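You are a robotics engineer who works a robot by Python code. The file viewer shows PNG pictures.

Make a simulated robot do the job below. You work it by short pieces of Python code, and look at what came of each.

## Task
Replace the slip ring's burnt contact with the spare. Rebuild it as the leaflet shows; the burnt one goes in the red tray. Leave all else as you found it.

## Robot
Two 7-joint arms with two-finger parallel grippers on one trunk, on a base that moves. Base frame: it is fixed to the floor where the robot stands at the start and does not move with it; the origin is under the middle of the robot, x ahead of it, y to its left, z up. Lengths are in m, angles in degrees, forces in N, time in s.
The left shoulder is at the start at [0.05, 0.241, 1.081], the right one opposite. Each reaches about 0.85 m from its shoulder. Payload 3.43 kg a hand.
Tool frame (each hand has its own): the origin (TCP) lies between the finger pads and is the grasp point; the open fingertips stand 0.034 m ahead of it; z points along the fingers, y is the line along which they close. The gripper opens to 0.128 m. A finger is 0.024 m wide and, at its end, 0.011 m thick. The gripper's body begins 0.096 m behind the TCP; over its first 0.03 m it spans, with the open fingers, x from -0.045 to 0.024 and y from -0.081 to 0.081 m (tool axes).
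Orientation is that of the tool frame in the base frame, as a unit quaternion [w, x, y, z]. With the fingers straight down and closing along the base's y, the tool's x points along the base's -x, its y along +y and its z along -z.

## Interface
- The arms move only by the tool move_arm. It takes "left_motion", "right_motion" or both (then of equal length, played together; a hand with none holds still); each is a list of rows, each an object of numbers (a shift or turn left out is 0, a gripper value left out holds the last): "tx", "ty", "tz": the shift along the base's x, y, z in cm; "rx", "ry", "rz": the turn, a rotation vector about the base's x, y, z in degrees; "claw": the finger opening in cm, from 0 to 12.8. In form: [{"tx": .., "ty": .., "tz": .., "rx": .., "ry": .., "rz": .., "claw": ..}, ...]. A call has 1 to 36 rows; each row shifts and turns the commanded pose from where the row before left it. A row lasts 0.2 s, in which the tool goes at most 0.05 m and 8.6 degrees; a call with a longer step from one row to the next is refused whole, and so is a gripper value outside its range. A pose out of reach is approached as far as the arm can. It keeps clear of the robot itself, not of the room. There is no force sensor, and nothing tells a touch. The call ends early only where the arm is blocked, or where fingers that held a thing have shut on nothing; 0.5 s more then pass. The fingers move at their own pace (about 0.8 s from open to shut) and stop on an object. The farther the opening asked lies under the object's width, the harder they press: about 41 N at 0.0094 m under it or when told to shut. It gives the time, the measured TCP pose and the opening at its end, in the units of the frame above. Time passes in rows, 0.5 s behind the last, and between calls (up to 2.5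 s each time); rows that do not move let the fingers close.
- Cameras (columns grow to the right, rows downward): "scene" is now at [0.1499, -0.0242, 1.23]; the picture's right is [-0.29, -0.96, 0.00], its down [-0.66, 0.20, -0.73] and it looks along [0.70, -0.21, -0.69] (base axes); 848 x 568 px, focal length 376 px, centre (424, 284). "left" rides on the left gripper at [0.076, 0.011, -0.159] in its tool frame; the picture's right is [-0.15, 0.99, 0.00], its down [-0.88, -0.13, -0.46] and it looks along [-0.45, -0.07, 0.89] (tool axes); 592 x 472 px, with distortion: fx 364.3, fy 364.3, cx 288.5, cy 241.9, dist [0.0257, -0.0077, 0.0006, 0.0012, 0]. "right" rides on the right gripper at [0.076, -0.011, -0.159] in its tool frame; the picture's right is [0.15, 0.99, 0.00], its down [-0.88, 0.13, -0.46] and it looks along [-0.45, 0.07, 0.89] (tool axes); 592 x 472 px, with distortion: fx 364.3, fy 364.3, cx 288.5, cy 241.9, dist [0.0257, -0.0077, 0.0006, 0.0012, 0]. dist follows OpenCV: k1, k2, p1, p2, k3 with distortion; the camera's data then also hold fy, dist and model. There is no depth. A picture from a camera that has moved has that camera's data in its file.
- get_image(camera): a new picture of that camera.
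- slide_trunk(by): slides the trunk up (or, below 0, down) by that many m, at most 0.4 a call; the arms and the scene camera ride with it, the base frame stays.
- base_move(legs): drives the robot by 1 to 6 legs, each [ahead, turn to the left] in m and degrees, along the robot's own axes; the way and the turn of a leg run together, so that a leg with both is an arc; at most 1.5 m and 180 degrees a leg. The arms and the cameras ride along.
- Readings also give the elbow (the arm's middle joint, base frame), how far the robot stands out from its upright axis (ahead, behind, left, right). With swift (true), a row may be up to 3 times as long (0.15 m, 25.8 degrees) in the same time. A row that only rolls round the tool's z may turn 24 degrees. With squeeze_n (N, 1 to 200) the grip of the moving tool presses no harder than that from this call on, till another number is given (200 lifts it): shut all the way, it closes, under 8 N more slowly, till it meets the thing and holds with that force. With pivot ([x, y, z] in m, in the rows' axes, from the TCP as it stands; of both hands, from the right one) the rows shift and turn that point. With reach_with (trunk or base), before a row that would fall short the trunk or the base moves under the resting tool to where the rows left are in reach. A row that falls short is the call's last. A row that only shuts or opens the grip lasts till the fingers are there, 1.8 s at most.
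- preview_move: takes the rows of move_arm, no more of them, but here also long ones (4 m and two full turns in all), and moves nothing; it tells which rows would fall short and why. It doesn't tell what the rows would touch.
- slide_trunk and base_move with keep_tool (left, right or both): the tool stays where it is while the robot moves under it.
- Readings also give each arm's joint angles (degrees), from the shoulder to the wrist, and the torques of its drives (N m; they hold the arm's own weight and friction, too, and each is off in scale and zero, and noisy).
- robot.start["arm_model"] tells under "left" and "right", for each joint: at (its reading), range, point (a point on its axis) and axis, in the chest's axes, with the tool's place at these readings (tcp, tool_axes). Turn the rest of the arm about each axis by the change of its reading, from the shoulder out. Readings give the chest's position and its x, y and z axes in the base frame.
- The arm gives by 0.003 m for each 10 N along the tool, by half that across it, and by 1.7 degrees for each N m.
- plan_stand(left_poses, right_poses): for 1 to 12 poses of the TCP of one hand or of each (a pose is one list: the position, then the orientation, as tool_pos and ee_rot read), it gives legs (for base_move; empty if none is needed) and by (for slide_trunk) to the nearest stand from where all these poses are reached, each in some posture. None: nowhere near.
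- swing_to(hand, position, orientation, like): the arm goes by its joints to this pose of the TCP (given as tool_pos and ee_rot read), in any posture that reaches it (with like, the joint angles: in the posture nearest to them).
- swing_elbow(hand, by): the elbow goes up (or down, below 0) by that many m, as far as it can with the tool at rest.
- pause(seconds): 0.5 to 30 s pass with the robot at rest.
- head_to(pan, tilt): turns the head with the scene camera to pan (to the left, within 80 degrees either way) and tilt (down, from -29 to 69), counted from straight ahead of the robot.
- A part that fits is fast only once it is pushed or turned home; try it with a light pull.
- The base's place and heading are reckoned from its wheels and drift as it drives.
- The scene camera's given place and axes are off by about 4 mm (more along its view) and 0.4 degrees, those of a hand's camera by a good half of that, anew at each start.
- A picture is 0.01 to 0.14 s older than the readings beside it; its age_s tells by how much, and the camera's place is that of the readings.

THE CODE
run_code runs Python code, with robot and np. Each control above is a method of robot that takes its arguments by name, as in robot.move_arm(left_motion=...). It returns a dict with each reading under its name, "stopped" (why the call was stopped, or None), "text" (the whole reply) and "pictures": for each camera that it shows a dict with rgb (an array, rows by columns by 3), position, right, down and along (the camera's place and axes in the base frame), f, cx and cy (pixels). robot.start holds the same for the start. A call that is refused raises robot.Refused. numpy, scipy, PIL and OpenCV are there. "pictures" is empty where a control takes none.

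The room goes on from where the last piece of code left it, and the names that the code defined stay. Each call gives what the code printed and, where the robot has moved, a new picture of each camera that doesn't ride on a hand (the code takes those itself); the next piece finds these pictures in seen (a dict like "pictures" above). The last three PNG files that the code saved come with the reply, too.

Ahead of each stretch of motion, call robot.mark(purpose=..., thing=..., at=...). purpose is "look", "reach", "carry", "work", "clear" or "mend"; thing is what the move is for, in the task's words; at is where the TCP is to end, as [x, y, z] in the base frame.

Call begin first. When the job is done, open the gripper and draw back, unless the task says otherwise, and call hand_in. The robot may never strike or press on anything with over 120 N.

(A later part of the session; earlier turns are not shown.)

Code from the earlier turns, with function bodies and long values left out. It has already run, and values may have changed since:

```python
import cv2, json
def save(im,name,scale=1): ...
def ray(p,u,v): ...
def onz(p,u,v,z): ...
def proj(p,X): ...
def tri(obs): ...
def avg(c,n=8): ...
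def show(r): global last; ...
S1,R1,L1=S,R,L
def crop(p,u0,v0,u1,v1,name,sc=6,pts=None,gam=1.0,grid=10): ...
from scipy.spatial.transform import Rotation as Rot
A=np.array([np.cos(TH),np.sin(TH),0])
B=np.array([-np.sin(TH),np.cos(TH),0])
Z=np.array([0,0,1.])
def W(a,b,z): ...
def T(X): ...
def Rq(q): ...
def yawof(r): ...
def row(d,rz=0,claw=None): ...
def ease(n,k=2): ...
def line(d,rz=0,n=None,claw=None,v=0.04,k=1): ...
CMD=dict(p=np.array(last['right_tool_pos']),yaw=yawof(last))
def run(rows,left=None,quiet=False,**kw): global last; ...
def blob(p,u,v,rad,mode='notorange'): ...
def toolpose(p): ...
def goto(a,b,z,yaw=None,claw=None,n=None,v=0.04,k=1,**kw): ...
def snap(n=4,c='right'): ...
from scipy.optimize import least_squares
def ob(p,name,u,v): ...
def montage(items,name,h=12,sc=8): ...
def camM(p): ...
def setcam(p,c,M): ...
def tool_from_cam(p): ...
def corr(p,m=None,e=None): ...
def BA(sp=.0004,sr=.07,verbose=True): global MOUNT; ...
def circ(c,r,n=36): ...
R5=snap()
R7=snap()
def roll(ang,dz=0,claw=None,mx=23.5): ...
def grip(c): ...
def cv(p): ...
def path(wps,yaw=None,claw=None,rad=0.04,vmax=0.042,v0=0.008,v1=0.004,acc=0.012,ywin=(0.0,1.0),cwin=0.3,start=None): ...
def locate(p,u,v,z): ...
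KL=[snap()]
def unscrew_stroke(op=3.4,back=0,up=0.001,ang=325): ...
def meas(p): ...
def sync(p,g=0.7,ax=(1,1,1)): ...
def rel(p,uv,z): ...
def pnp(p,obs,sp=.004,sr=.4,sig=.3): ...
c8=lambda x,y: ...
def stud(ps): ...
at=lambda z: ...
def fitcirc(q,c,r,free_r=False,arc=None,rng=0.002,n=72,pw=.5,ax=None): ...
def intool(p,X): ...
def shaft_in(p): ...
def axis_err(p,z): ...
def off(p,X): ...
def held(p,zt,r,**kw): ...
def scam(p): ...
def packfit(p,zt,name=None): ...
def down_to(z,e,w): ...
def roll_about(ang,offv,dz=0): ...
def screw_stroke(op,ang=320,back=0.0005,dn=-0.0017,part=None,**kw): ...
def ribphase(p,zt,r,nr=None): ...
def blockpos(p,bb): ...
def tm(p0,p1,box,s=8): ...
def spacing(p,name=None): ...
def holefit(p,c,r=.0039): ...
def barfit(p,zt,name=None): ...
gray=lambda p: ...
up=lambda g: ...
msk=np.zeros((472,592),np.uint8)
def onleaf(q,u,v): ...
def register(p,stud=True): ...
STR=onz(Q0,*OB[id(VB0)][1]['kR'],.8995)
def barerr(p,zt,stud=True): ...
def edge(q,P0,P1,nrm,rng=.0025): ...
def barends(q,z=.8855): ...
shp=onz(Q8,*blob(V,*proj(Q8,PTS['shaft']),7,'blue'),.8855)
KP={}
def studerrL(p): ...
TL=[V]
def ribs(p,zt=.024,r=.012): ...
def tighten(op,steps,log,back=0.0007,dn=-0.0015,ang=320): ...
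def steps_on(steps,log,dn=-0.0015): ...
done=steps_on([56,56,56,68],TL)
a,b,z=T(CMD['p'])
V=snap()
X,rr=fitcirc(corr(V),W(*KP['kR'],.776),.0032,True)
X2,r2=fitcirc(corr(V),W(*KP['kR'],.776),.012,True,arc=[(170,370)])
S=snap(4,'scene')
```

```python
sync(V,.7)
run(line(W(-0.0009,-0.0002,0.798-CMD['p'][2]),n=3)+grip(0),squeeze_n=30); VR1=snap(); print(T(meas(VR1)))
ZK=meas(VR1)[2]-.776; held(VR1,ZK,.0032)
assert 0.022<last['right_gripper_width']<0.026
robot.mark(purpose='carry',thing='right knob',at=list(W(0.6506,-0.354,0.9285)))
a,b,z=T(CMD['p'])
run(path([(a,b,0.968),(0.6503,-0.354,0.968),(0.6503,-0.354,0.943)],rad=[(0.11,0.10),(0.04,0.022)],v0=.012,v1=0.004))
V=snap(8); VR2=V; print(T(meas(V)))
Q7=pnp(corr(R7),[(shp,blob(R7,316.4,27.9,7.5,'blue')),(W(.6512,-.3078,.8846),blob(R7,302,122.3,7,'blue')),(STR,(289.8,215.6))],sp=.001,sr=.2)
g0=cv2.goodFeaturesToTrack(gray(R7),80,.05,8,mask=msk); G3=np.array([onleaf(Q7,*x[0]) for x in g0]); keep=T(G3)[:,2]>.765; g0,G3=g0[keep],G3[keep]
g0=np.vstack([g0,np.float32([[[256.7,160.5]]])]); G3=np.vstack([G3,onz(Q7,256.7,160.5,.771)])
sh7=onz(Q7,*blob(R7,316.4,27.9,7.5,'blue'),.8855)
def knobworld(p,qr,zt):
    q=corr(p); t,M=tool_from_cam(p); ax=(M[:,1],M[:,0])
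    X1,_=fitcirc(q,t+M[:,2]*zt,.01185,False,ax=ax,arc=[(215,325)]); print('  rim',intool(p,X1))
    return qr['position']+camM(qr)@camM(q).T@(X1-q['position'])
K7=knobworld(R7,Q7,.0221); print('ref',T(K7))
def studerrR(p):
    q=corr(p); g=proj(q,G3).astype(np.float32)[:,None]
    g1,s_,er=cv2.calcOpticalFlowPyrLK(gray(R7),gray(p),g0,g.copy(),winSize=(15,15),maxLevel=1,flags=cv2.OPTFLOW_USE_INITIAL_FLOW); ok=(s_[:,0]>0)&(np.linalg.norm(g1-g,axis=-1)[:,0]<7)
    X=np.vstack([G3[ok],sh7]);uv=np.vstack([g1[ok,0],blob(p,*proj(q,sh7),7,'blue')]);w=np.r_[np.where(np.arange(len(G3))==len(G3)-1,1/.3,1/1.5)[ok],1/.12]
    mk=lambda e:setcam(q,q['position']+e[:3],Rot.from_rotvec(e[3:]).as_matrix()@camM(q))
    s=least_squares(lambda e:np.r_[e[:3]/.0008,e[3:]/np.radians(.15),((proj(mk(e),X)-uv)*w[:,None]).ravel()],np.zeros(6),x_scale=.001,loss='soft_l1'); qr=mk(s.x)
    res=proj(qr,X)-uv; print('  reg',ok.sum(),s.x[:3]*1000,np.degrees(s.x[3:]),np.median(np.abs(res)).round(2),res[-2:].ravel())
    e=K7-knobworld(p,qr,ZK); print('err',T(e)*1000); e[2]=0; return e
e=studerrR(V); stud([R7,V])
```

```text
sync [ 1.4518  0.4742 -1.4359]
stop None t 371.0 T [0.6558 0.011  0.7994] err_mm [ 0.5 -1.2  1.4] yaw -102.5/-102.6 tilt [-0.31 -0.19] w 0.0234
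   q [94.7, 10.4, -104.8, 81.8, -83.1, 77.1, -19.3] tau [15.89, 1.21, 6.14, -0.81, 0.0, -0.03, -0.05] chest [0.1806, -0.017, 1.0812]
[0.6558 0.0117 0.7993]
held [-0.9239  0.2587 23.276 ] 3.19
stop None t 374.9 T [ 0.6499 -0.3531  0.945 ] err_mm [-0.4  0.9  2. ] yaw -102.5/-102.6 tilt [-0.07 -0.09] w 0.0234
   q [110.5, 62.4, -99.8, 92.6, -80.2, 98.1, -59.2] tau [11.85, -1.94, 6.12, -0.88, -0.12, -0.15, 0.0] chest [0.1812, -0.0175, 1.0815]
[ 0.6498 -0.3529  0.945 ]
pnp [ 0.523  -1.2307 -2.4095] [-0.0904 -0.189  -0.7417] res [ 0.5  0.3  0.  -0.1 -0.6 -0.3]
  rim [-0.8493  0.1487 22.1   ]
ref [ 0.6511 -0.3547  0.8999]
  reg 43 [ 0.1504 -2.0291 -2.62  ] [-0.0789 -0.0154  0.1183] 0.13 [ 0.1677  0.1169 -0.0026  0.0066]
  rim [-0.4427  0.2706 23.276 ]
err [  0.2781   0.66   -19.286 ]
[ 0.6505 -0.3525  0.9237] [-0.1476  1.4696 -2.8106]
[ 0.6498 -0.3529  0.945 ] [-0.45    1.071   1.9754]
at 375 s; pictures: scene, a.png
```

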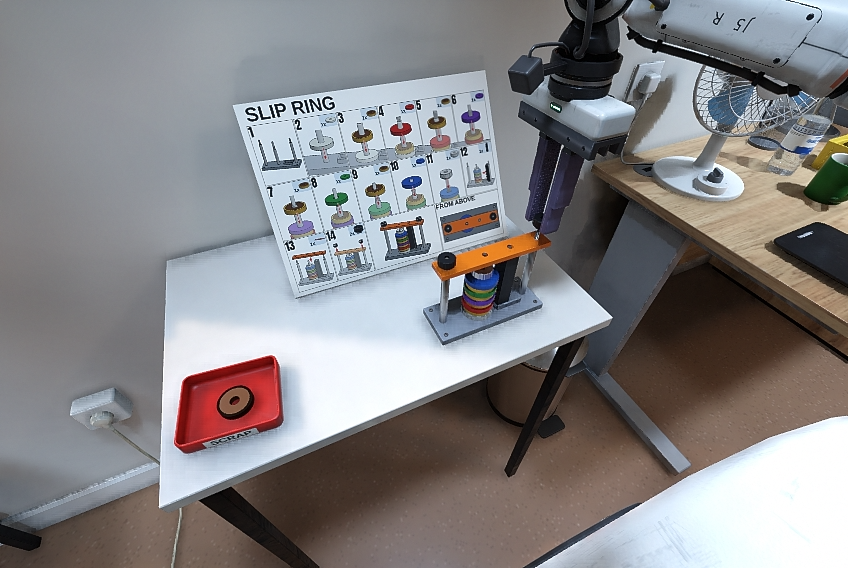

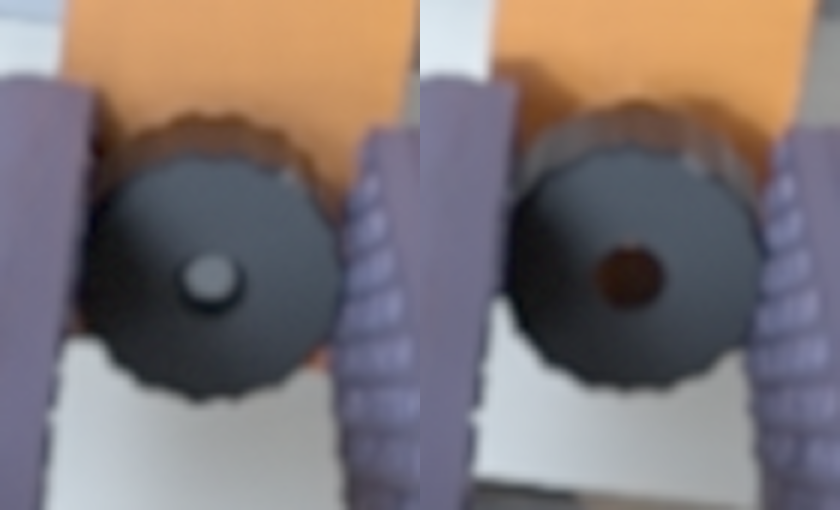

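```python
ZK=.0229; sync(V,.7)
run(line(W(0.0002,0.0004,-0.003),n=2)); V=snap(8); e=studerrR(V); print(T(meas(V)))
if np.linalg.norm(e)<0.0009:
    V,ez=down_to(CMD['p'][2]-0.005,e*.6,[.4,1.5,1.6,1.5]); e=studerrR(V)
```

```text
sync [-0.45    1.071   1.9754]
stop None t 375.6 T [ 0.6501 -0.3535  0.9417] err_mm [-0.1 -0.6  0.3] yaw -102.5/-102.6 tilt [-0.07 -0.09] w 0.0234
   q [110.3, 62.6, -99.9, 92.8, -80.3, 97.8, -59.2] tau [11.52, -1.88, 6.09, -0.96, -0.05, -0.16, -0.02] chest [0.1812, -0.0175, 1.0815]
  reg 44 [-0.4587 -1.7749 -1.2715] [-0.0922  0.0094  0.2084] 0.12 [ 0.1697  0.0567 -0.0171  0.0085]
  rim [-0.262   0.2416 22.9   ]
err [  0.7044   0.5821 -16.6962]
[ 0.65   -0.3532  0.9412]
at 376 s; pictures: scene
```

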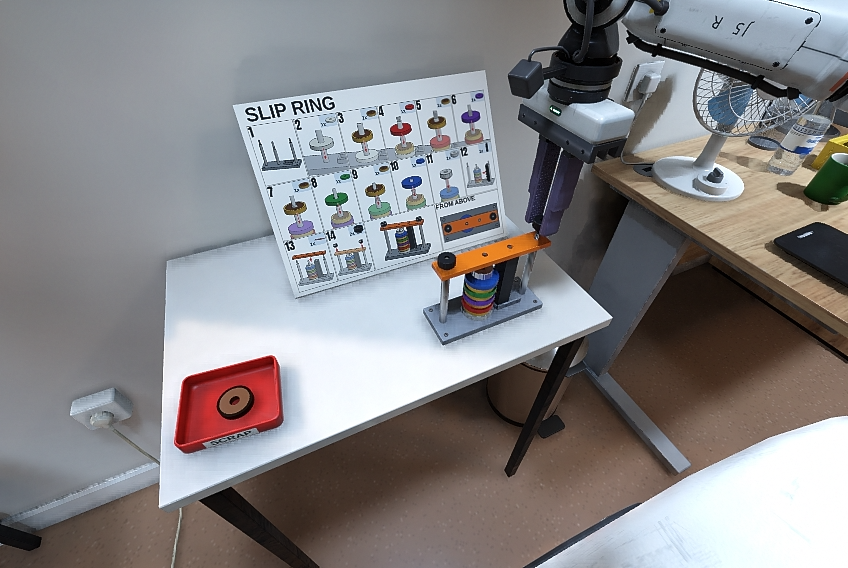

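```python
run([row(e*.7+Z*-.0005)]); V=snap(8); e=studerrR(V); print(T(meas(V)))
if np.linalg.norm(e)<0.00055:
    V,ez=down_to(CMD['p'][2]-0.005,e*.4,[1.4,1.8,1.8]); e=studerrR(V)
```

```text
stop None t 376.1 T [ 0.6512 -0.3545  0.9414] err_mm [ 0.6 -2.1  0.5] yaw -102.5/-102.6 tilt [-0.07 -0.09] w 0.0234
   q [110.1, 62.3, -99.9, 92.5, -80.4, 97.6, -59.2] tau [11.86, -2.58, 6.12, -0.92, -0.11, -0.11, -0.02] chest [0.1813, -0.0175, 1.0815]
  reg 44 [-0.9774 -0.9726 -2.2809] [-0.103  -0.0436  0.1064] 0.1 [ 0.5359  0.028  -0.0306  0.0011]
  rim [-0.2582  0.2474 22.9   ]
err [ -0.3689   0.2621 -15.9739]
[ 0.6515 -0.3539  0.9411]
stop None t 376.9 T [ 0.6509 -0.3536  0.935 ] err_mm [ 0.4 -1.3 -0.9] yaw -102.7/-102.6 tilt [-0.07 -0.09] w 0.0234
   q [109.5, 62.6, -100.0, 93.0, -80.7, 97.0, -59.0] tau [11.43, -2.73, 6.06, -1.37, -0.02, -0.14, -0.03] chest [0.1812, -0.0175, 1.0815]
   meas [ 0.6507 -0.3532  0.9357] ez -0.2
  reg 44 [-0.1146 -0.756  -2.8632] [-0.1973 -0.0246  0.0632] 0.1 [ 0.3175  0.0934 -0.015  -0.0051]
  rim [-0.2596  0.2115 22.9   ]
err [  0.1367  -0.3452 -11.0805]
at 377 s; pictures: scene
```

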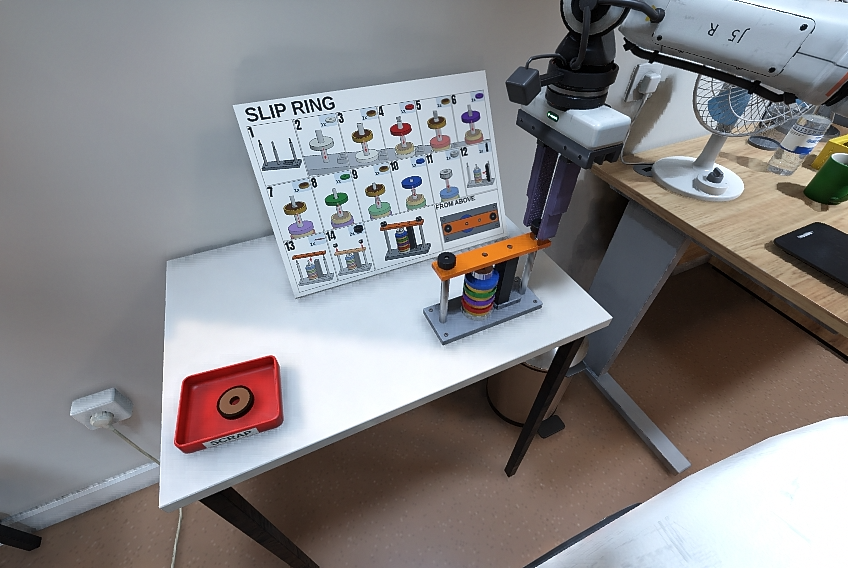

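```python
robot.mark(purpose='work',thing='right knob',at=list(W(0.6506,-0.354,0.924)))
V,ez=down_to(0.927,np.zeros(3),[2.5,3,2,1.5])
from PIL import Image
Image.fromarray(np.asarray(V['rgb']).astype(np.uint8)).resize((1184,944),Image.LANCZOS).save('a.png')
```

```text
stop None t 377.9 T [ 0.6523 -0.3529  0.9296] err_mm [ 1.8 -0.5  2.6] yaw -102.5/-102.6 tilt [-0.16 -0.02] w 0.0234
   q [108.7, 62.6, -100.2, 93.1, -81.0, 96.3, -59.1] tau [10.75, -1.69, 5.24, -1.31, -0.44, -0.44, -0.01] chest [0.1808, -0.0171, 1.0816]
   meas [ 0.6511 -0.3522  0.9291] ez 2.1
at 378 s; pictures: scene, a.png
```

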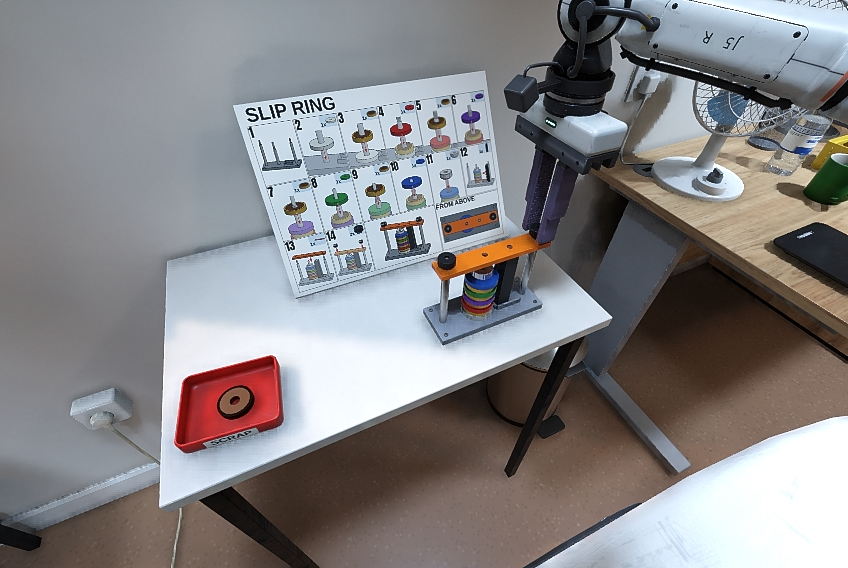

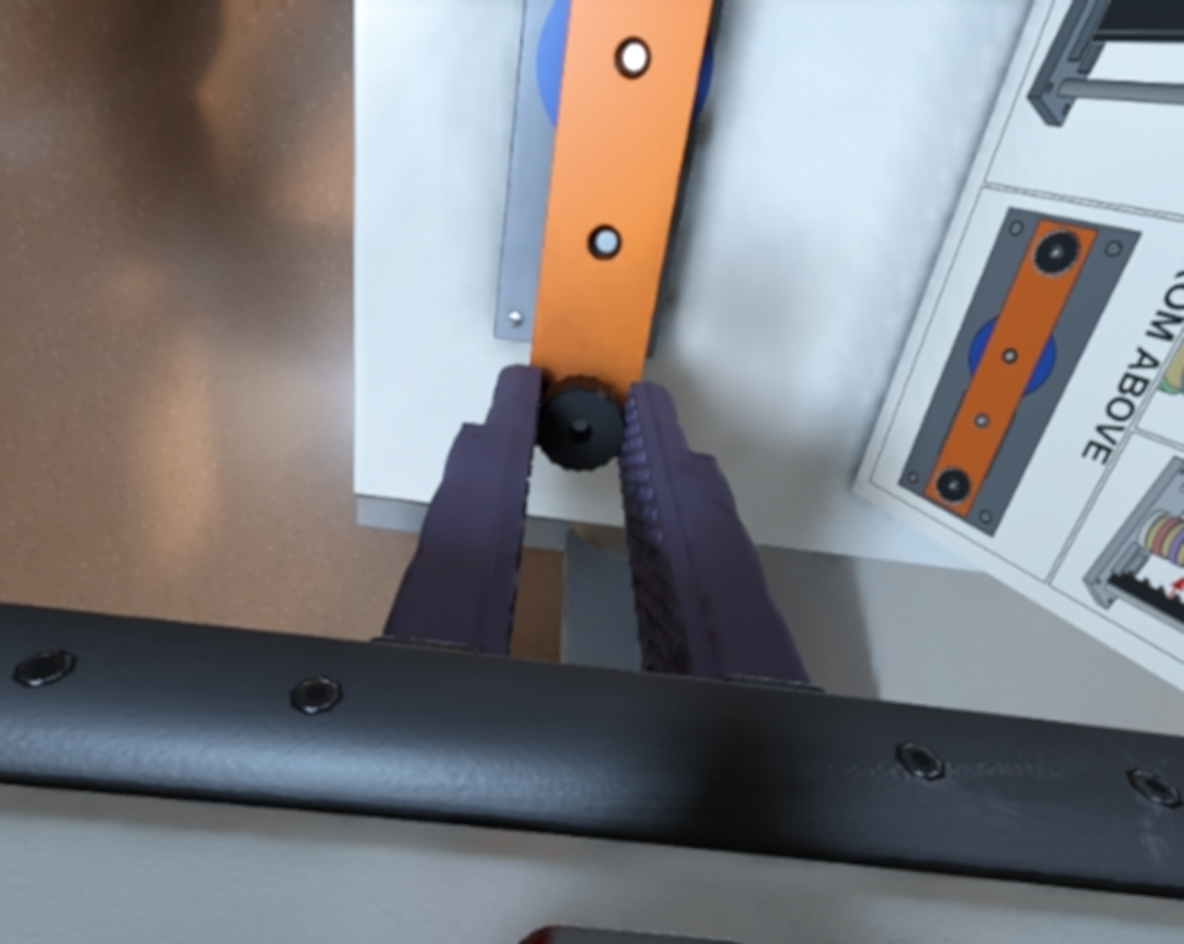

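```python
r=run(roll(-215,dz=-0.0008))
V=snap(); print(T(meas(V)),T(CMD['p']))
Image.fromarray(np.asarray(V['rgb']).astype(np.uint8)).resize((1184,944),Image.LANCZOS).save('a.png')
```

```text
stop None t 380.5 T [ 0.65   -0.3538  0.9286] err_mm [-0.6 -1.5  2.4] yaw 42.7/-317.6 tilt [ 0.16 -0.03] w 0.0234
   q [116.3, 62.0, -110.2, 93.5, -77.9, 92.6, 155.1] tau [9.71, -4.32, 4.92, -0.62, 0.32, -0.7, 0.05] chest [0.1805, -0.0174, 1.0806]
[ 0.6496 -0.3543  0.9286] [ 0.6505 -0.3523  0.9262]
at 380 s; pictures: scene, a.png
```

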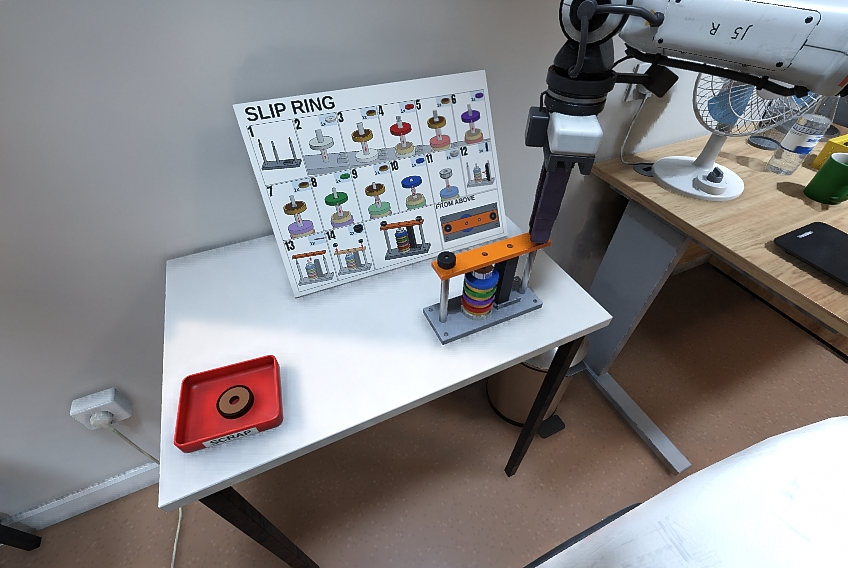

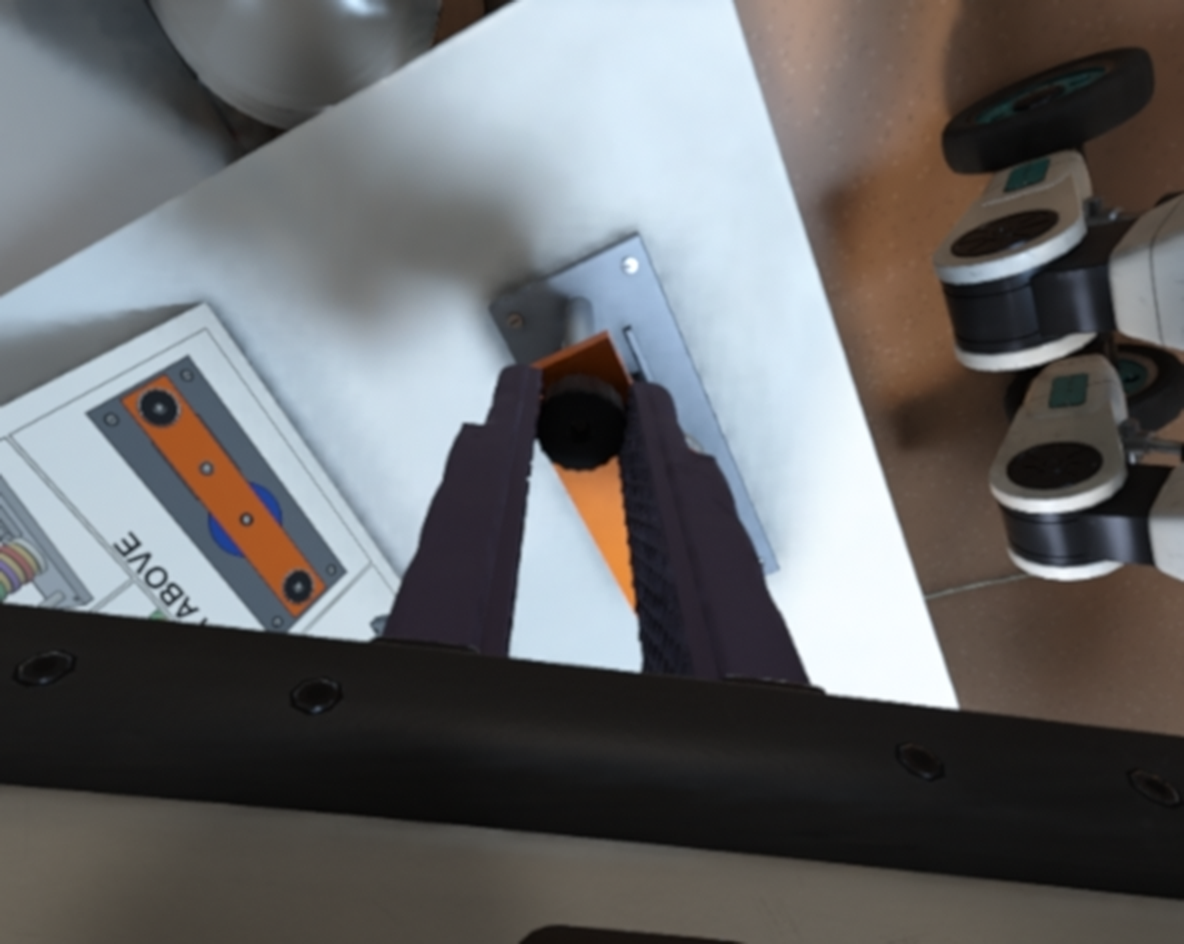

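```python
r=run([row(Z*0.002-B*0.0013)]+grip(3.4)+roll(320,dz=0.0007)+grip(0)) if False else None
rows=[row(Z*0.002-B*0.0013)]+grip(3.4)+roll(320,dz=0.0007)+grip(0)+roll(-320,dz=-0.0017)
print(len(rows))
if len(rows)<=36:
    r=run(rows)
else:
    r=run(rows[:1]); r=run(rows[1:])
V=snap(); print(T(meas(V)),T(CMD['p']))
Image.fromarray(np.asarray(V['rgb']).astype(np.uint8)).resize((1184,944),Image.LANCZOS).save('a.png')
```

```text
33
stop None t 388.6 T [ 0.6507 -0.354   0.9274] err_mm [ 0.2 -0.4  0.2] yaw 42.7/-317.6 tilt [-0.06  0.1 ] w 0.0241
   q [115.7, 62.0, -109.5, 93.2, -77.9, 92.9, 154.9] tau [11.3, -2.74, 5.58, -2.37, -0.87, -0.13, 0.04] chest [0.181, -0.0175, 1.0803]
[ 0.6501 -0.3543  0.9274] [ 0.6505 -0.3536  0.9272]
at 389 s; pictures: scene, a.png
```

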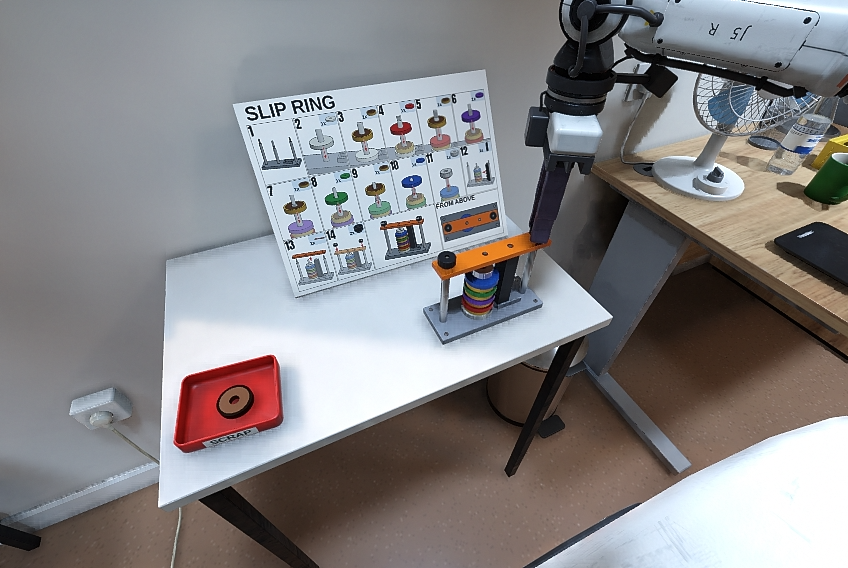

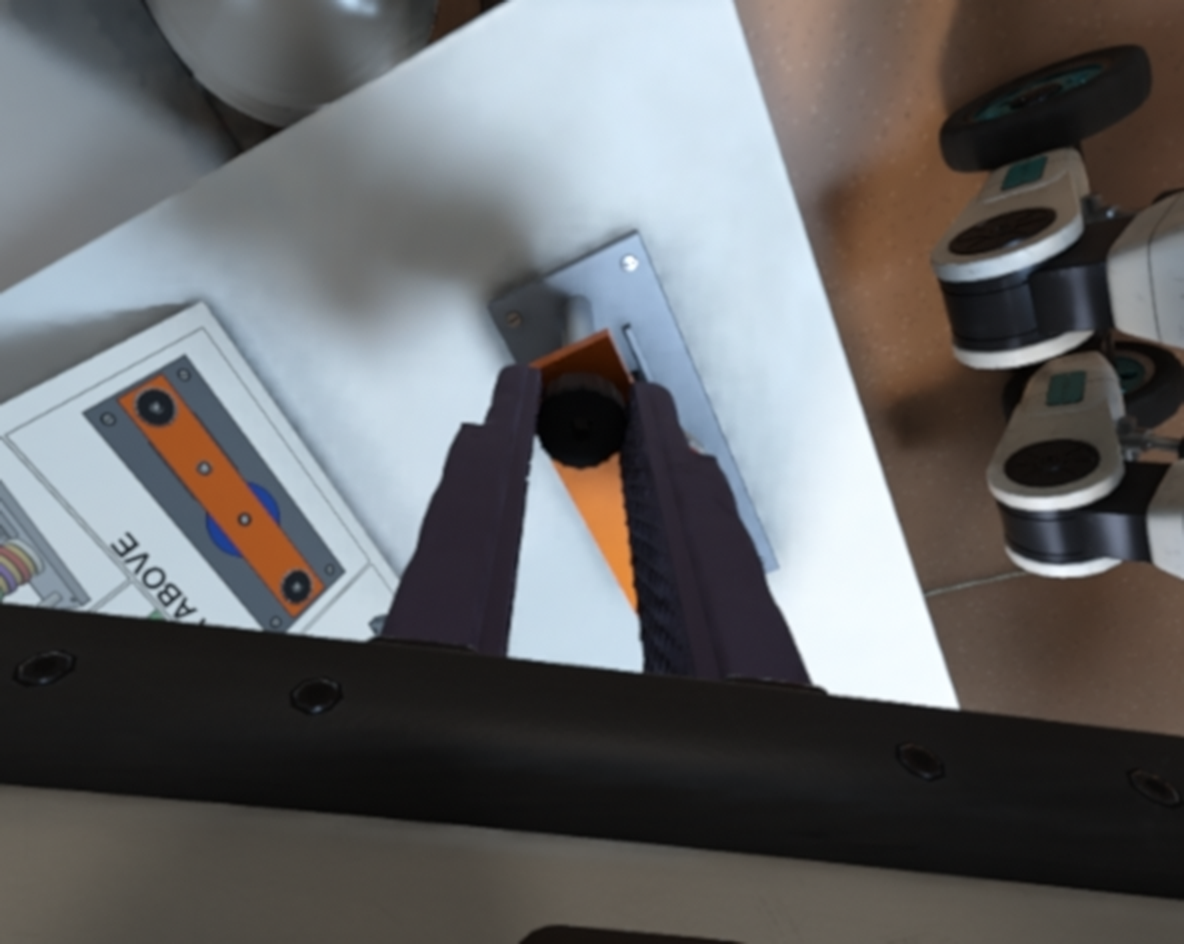

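```python
logR=[V]
for i in range(2):
    r=screw_stroke(3.4,back=0.0005,dn=-0.0018)
    V=snap(); logR.append(V); print(T(meas(V)),T(CMD['p']))
    if r['stopped'] or r['right_joint torques'][6]>0.13: break
stud(logR)
```

```text
stop None t 396.7 T [ 0.6507 -0.3529  0.9259] err_mm [0.2 0.7 0. ] yaw 42.7/-317.6 tilt [0.1  0.06] w 0.024
   q [114.3, 62.4, -107.9, 93.6, -78.8, 93.0, 155.2] tau [11.08, -2.5, 5.53, -2.38, -0.81, 0.04, 0.04] chest [0.1811, -0.0181, 1.0816]
[ 0.6503 -0.3529  0.9264] [ 0.6505 -0.3536  0.9259]
stop None t 404.9 T [ 0.6504 -0.3528  0.9241] err_mm [-0.2  0.8 -0.5] yaw 42.6/-317.6 tilt [-0.16  0.03] w 0.0232
   q [114.2, 62.2, -108.2, 93.4, -78.6, 92.8, 155.1] tau [11.21, -1.89, 5.8, -2.19, -0.76, -0.04, 0.02] chest [0.1811, -0.0182, 1.0813]
[ 0.65   -0.3533  0.9244] [ 0.6505 -0.3536  0.9246]
[ 0.6501 -0.3543  0.9274] [-0.4595 -0.6171  0.1636]
[ 0.6503 -0.3529  0.9264] [-0.1901  0.7367  0.4605]
[ 0.65   -0.3533  0.9244] [-0.562   0.3762 -0.1872]
at 405 s; pictures: scene, a.png
```

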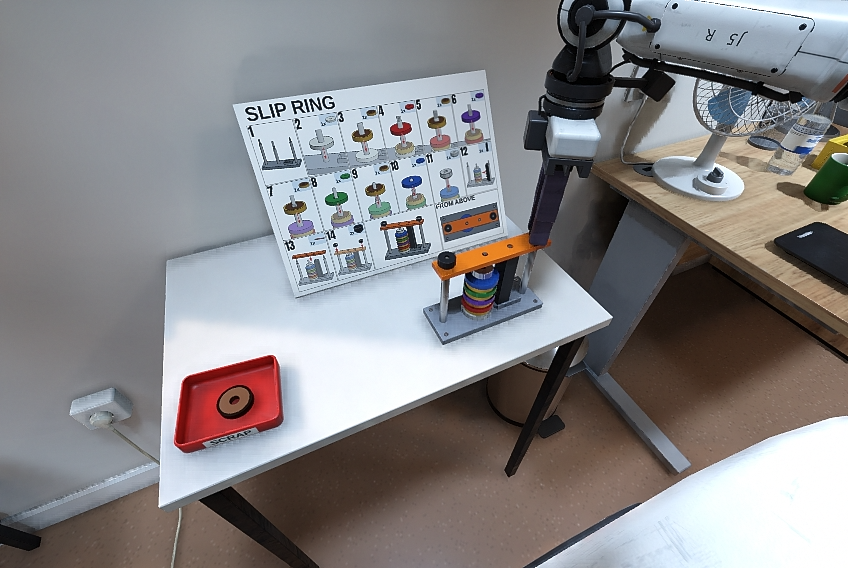

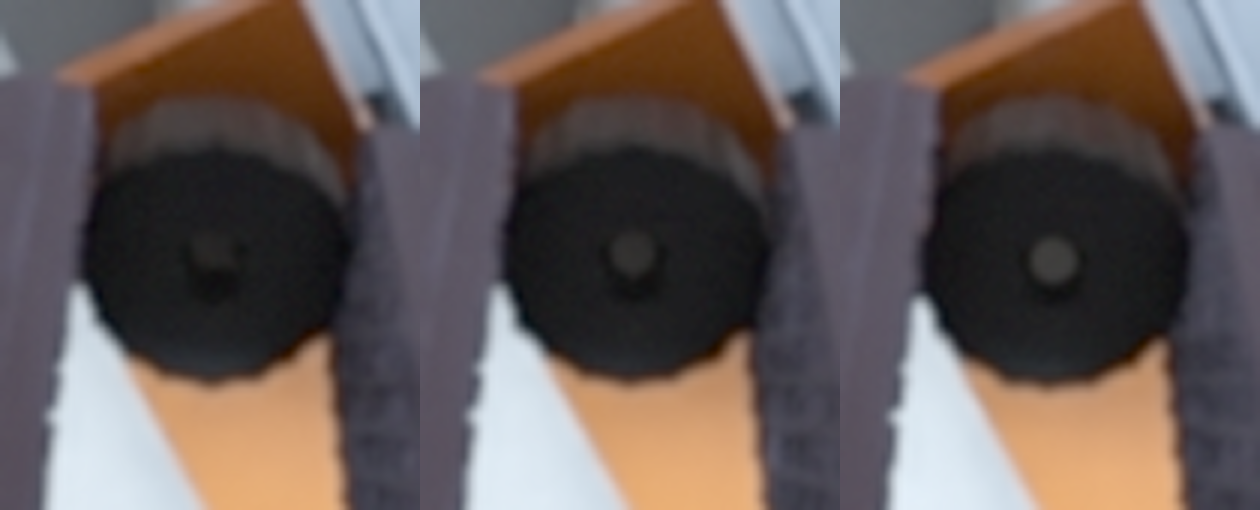

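```python
r=run(grip(3.4)+roll(320,dz=0.0009)+grip(0))
log=[snap()]
print(steps_on([200,50,35,35],log))
stud(log[-3:])
```

```text
stop None t 409.8 T [ 0.65   -0.3533  0.9246] err_mm [-0.6  0.4 -0.9] yaw 2.8/2.4 tilt [-0.39  0.14] w 0.0237
   q [105.3, 63.2, -96.3, 93.3, -82.4, 97.1, -164.4] tau [12.29, -1.01, 6.17, -1.66, -0.91, 0.11, 0.04] chest [0.1813, -0.0183, 1.0803]
stop None t 412.2 T [ 0.6501 -0.3531  0.9241] err_mm [-0.4  0.5 -0.5] yaw 163.0/-197.6 tilt [ 0.12 -0.11] w 0.0237
   q [110.6, 62.9, -103.2, 93.8, -80.6, 94.5, 35.5] tau [11.93, -1.6, 6.16, -2.33, -0.95, 0.13, 0.02] chest [0.18, -0.0184, 1.0815]
stop None t 413.3 T [ 0.6502 -0.3532  0.924 ] err_mm [-0.4  0.4 -0.3] yaw 113.0/-247.6 tilt [-0.04 -0.11] w 0.0237
   q [112.2, 62.5, -105.4, 93.5, -79.7, 94.0, 85.2] tau [11.72, -1.92, 6.21, -2.49, -0.79, 0.16, 0.07] chest [0.18, -0.0185, 1.081]
stop None t 414.6 T [ 0.6508 -0.3541  0.9231] err_mm [ 0.3 -0.5 -1.1] yaw 77.9/-282.6 tilt [-0.19  0.31] w 0.0237
   q [113.8, 62.4, -107.6, 93.2, -78.6, 93.1, 119.7] tau [12.31, -1.67, 6.05, -2.0, -0.86, -0.26, 0.18] chest [0.1798, -0.0185, 1.0792]
True
[ 0.6505 -0.3536  0.9244] [-0.0737  0.0255 -0.153 ]
[ 0.6514 -0.3543  0.9244] [ 0.8846 -0.6125  0.1033]
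[ 0.6507 -0.3547  0.924 ] [ 0.1231 -1.0303 -0.1703]
at 415 s; pictures: scene, a.png
```

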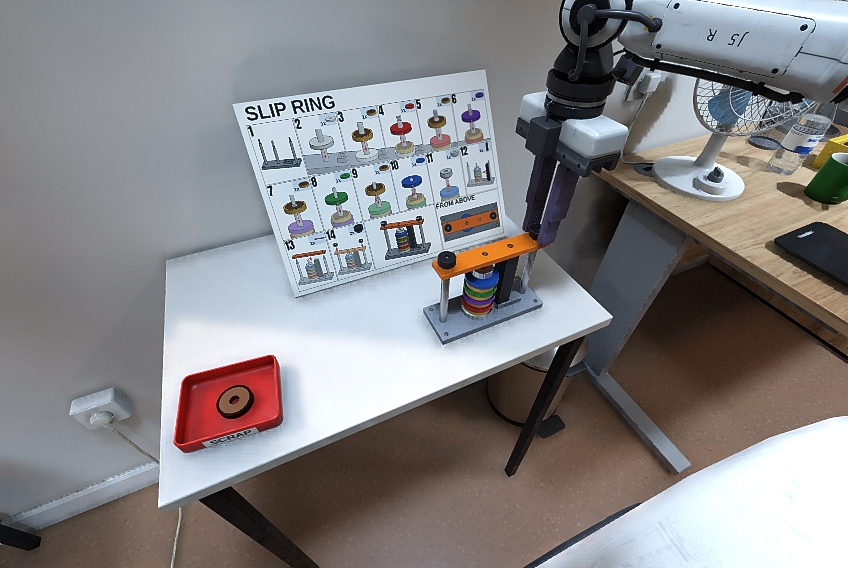

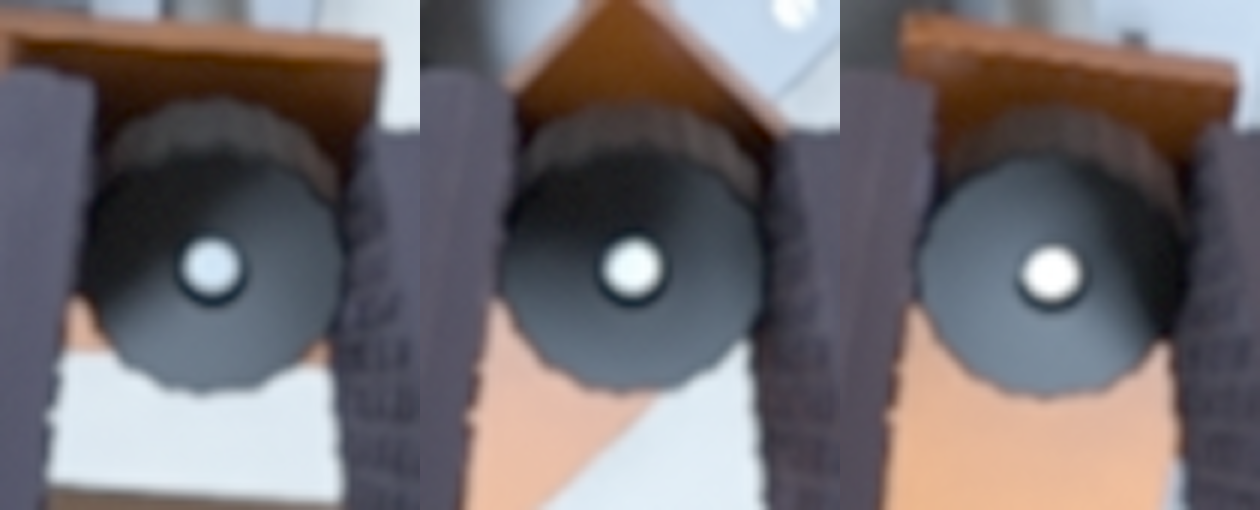

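```python
ts=[]
for p in (R5,log[-2],snap(8)):
    sub=p['rgb'][165:255,250:330].astype(float); sub=(sub/255)**.6*255
    ts.append(cv2.resize(sub,None,fx=6,fy=6,interpolation=cv2.INTER_CUBIC))
    print(T(meas(p)))
Image.fromarray(np.clip(np.hstack(ts),0,255).astype(np.uint8)).save('a.png')
print([robot.get_image(camera='right').get('right_joint torques') for _ in range(3)])
```

```text
[ 0.6504 -0.3555  0.9231]
[ 0.6514 -0.3543  0.9244]
[ 0.6507 -0.3547  0.924 ]
[None, None, None]
at 415 s; pictures: a.png
```

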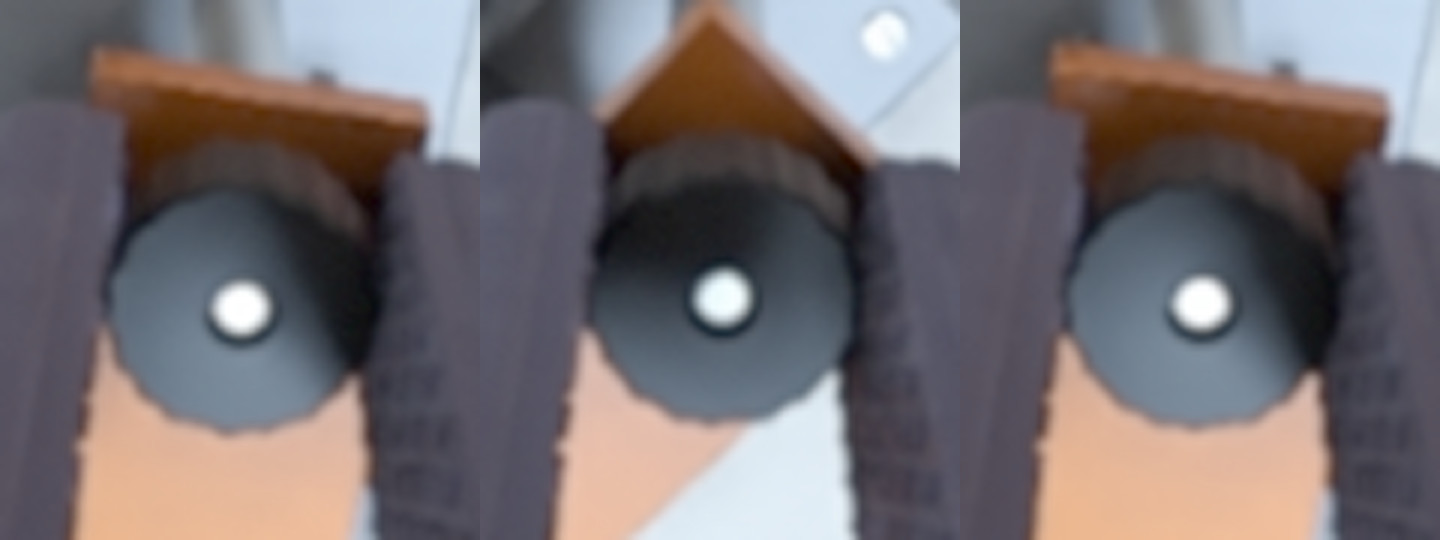

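```python
r=run(roll(-14)); log.append(snap(8))
stud(log[-3:])
```

```text
stop None t 415.3 T [ 0.6502 -0.356   0.9242] err_mm [-0.3 -2.4  0. ] yaw 63.8/-296.6 tilt [0. 0.] w 0.0235
   q [113.9, 62.6, -107.6, 93.5, -79.0, 93.2, 134.0] tau [12.21, -4.08, 6.54, -0.89, -0.22, -0.62, 0.15] chest [0.1796, -0.0188, 1.0792]
[ 0.6514 -0.3543  0.9244] [ 0.8846 -0.6125  0.1033]
[ 0.6507 -0.3547  0.924 ] [ 0.1231 -1.0303 -0.1703]
[ 0.6498 -0.3566  0.924 ] [-0.7482 -2.9318 -0.1906]
at 415 s; pictures: scene, a.png
```

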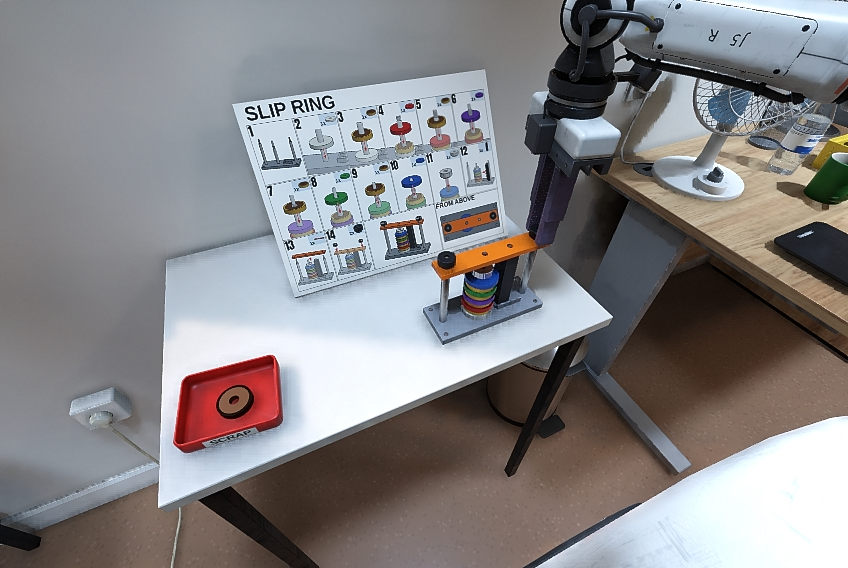

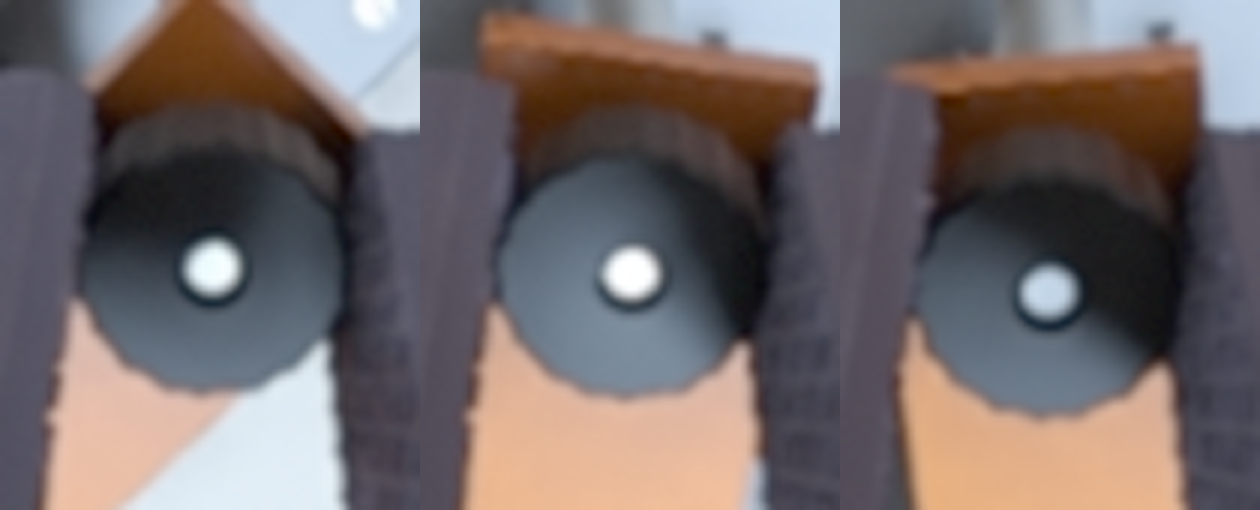

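```python
import cv2
def rect(p,c,z,half=0.018,n=400):
    g=np.linspace(-half,half,n)
    aa,bb=np.meshgrid(-g,-g,indexing='ij')
    X=W(c[0],c[1],z)[None,None]+aa[...,None]*A+bb[...,None]*B
    D=X-np.array(p['position'])
    x=D@np.array(p['right']);y=D@np.array(p['down']);w=D@np.array(p['along'])
    x/=w;y/=w;r2=x*x+y*y;k=1+0.0257*r2-0.0077*r2*r2
    u=364.3*x*k+288.5;v=364.3*y*k+241.9
    im=cv2.remap(p['rgb'].astype(np.float32),u.astype(np.float32),v.astype(np.float32),cv2.INTER_CUBIC)
    return np.clip(im,0,255)
ts=[]
for p in (R5,log[1],log[2],log[3],log[4]):
    im=rect(p,(0.6506,-0.354),0.908)
    ts.append((im/255)**.6*255)
Image.fromarray(np.vstack([np.hstack(ts[:3]),np.hstack([ts[0]]+ts[3:])]).astype(np.uint8)).save('a.png')
```

```text
at 415 s; pictures: a.png
```

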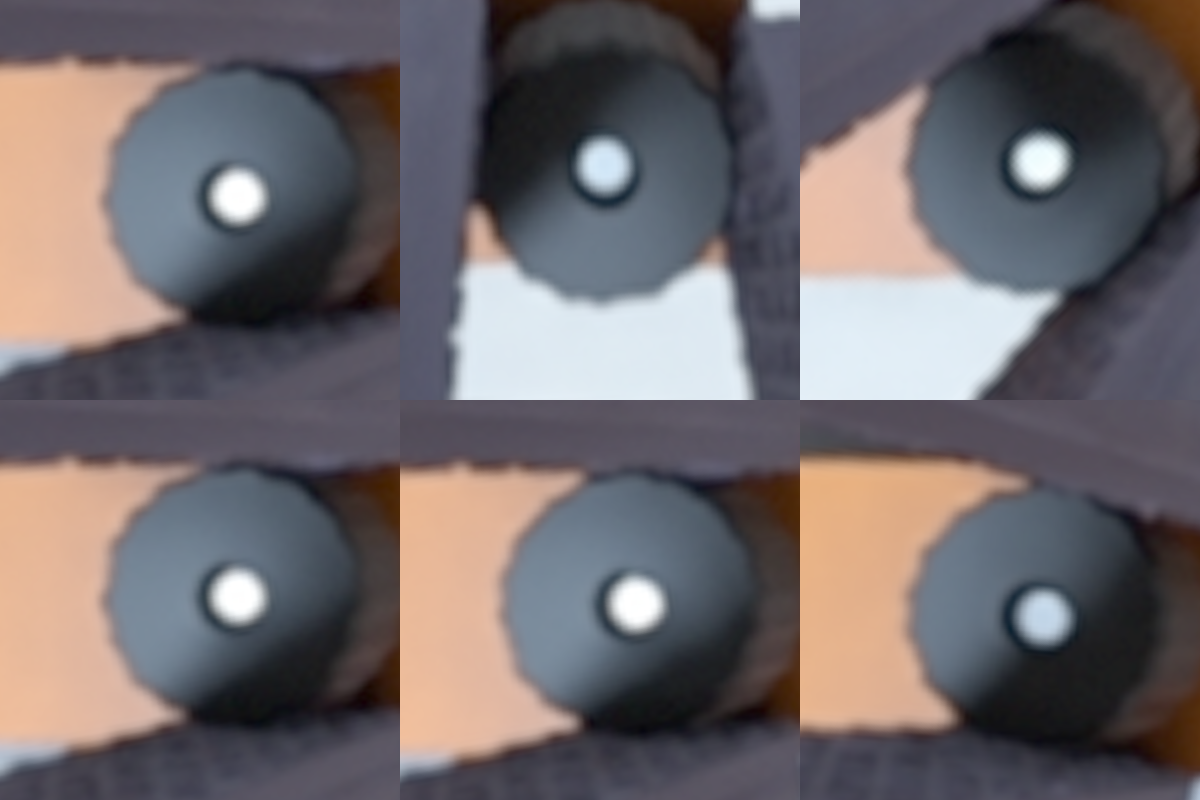

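```python
robot.mark(purpose='clear',thing='right knob',at=list(W(0.52,-0.37,1.02)))
c=T(CMD['p'])
rows=grip(5.0)+path([(c[0],c[1],1.0),(0.52,-0.37,1.02)],claw=12.8,rad=0.04,cwin=0.25)
print(len(rows)); print(robot.preview_move(right_motion=rows)['text'])
r=run(rows,squeeze_n=200)
SF=snap(6,'scene'); VF=snap(6)
crop(SF,410,205,570,350,'a.png',sc=7,gam=0.8)
crop(S1,410,205,570,350,'b.png',sc=7,gam=0.8)
Image.fromarray(np.asarray(VF['rgb']).astype(np.uint8)).resize((1184,944),Image.LANCZOS).save('c.png')
```

```text
12
every row is in reach
stop None t 418.4 T [ 0.5202 -0.3709  1.0195] err_mm [ 0.2 -0.9 -0.5] yaw 63.8/-296.6 tilt [-0.08 -0.08] w 0.1279
   q [129.6, 79.3, -99.4, 113.3, -70.7, 114.0, 142.0] tau [7.6, -4.84, 5.41, -1.37, -0.05, -0.01, 0.04] chest [0.1806, -0.0177, 1.0805]
at 418 s; pictures: scene, a.png, b.png, c.png
```

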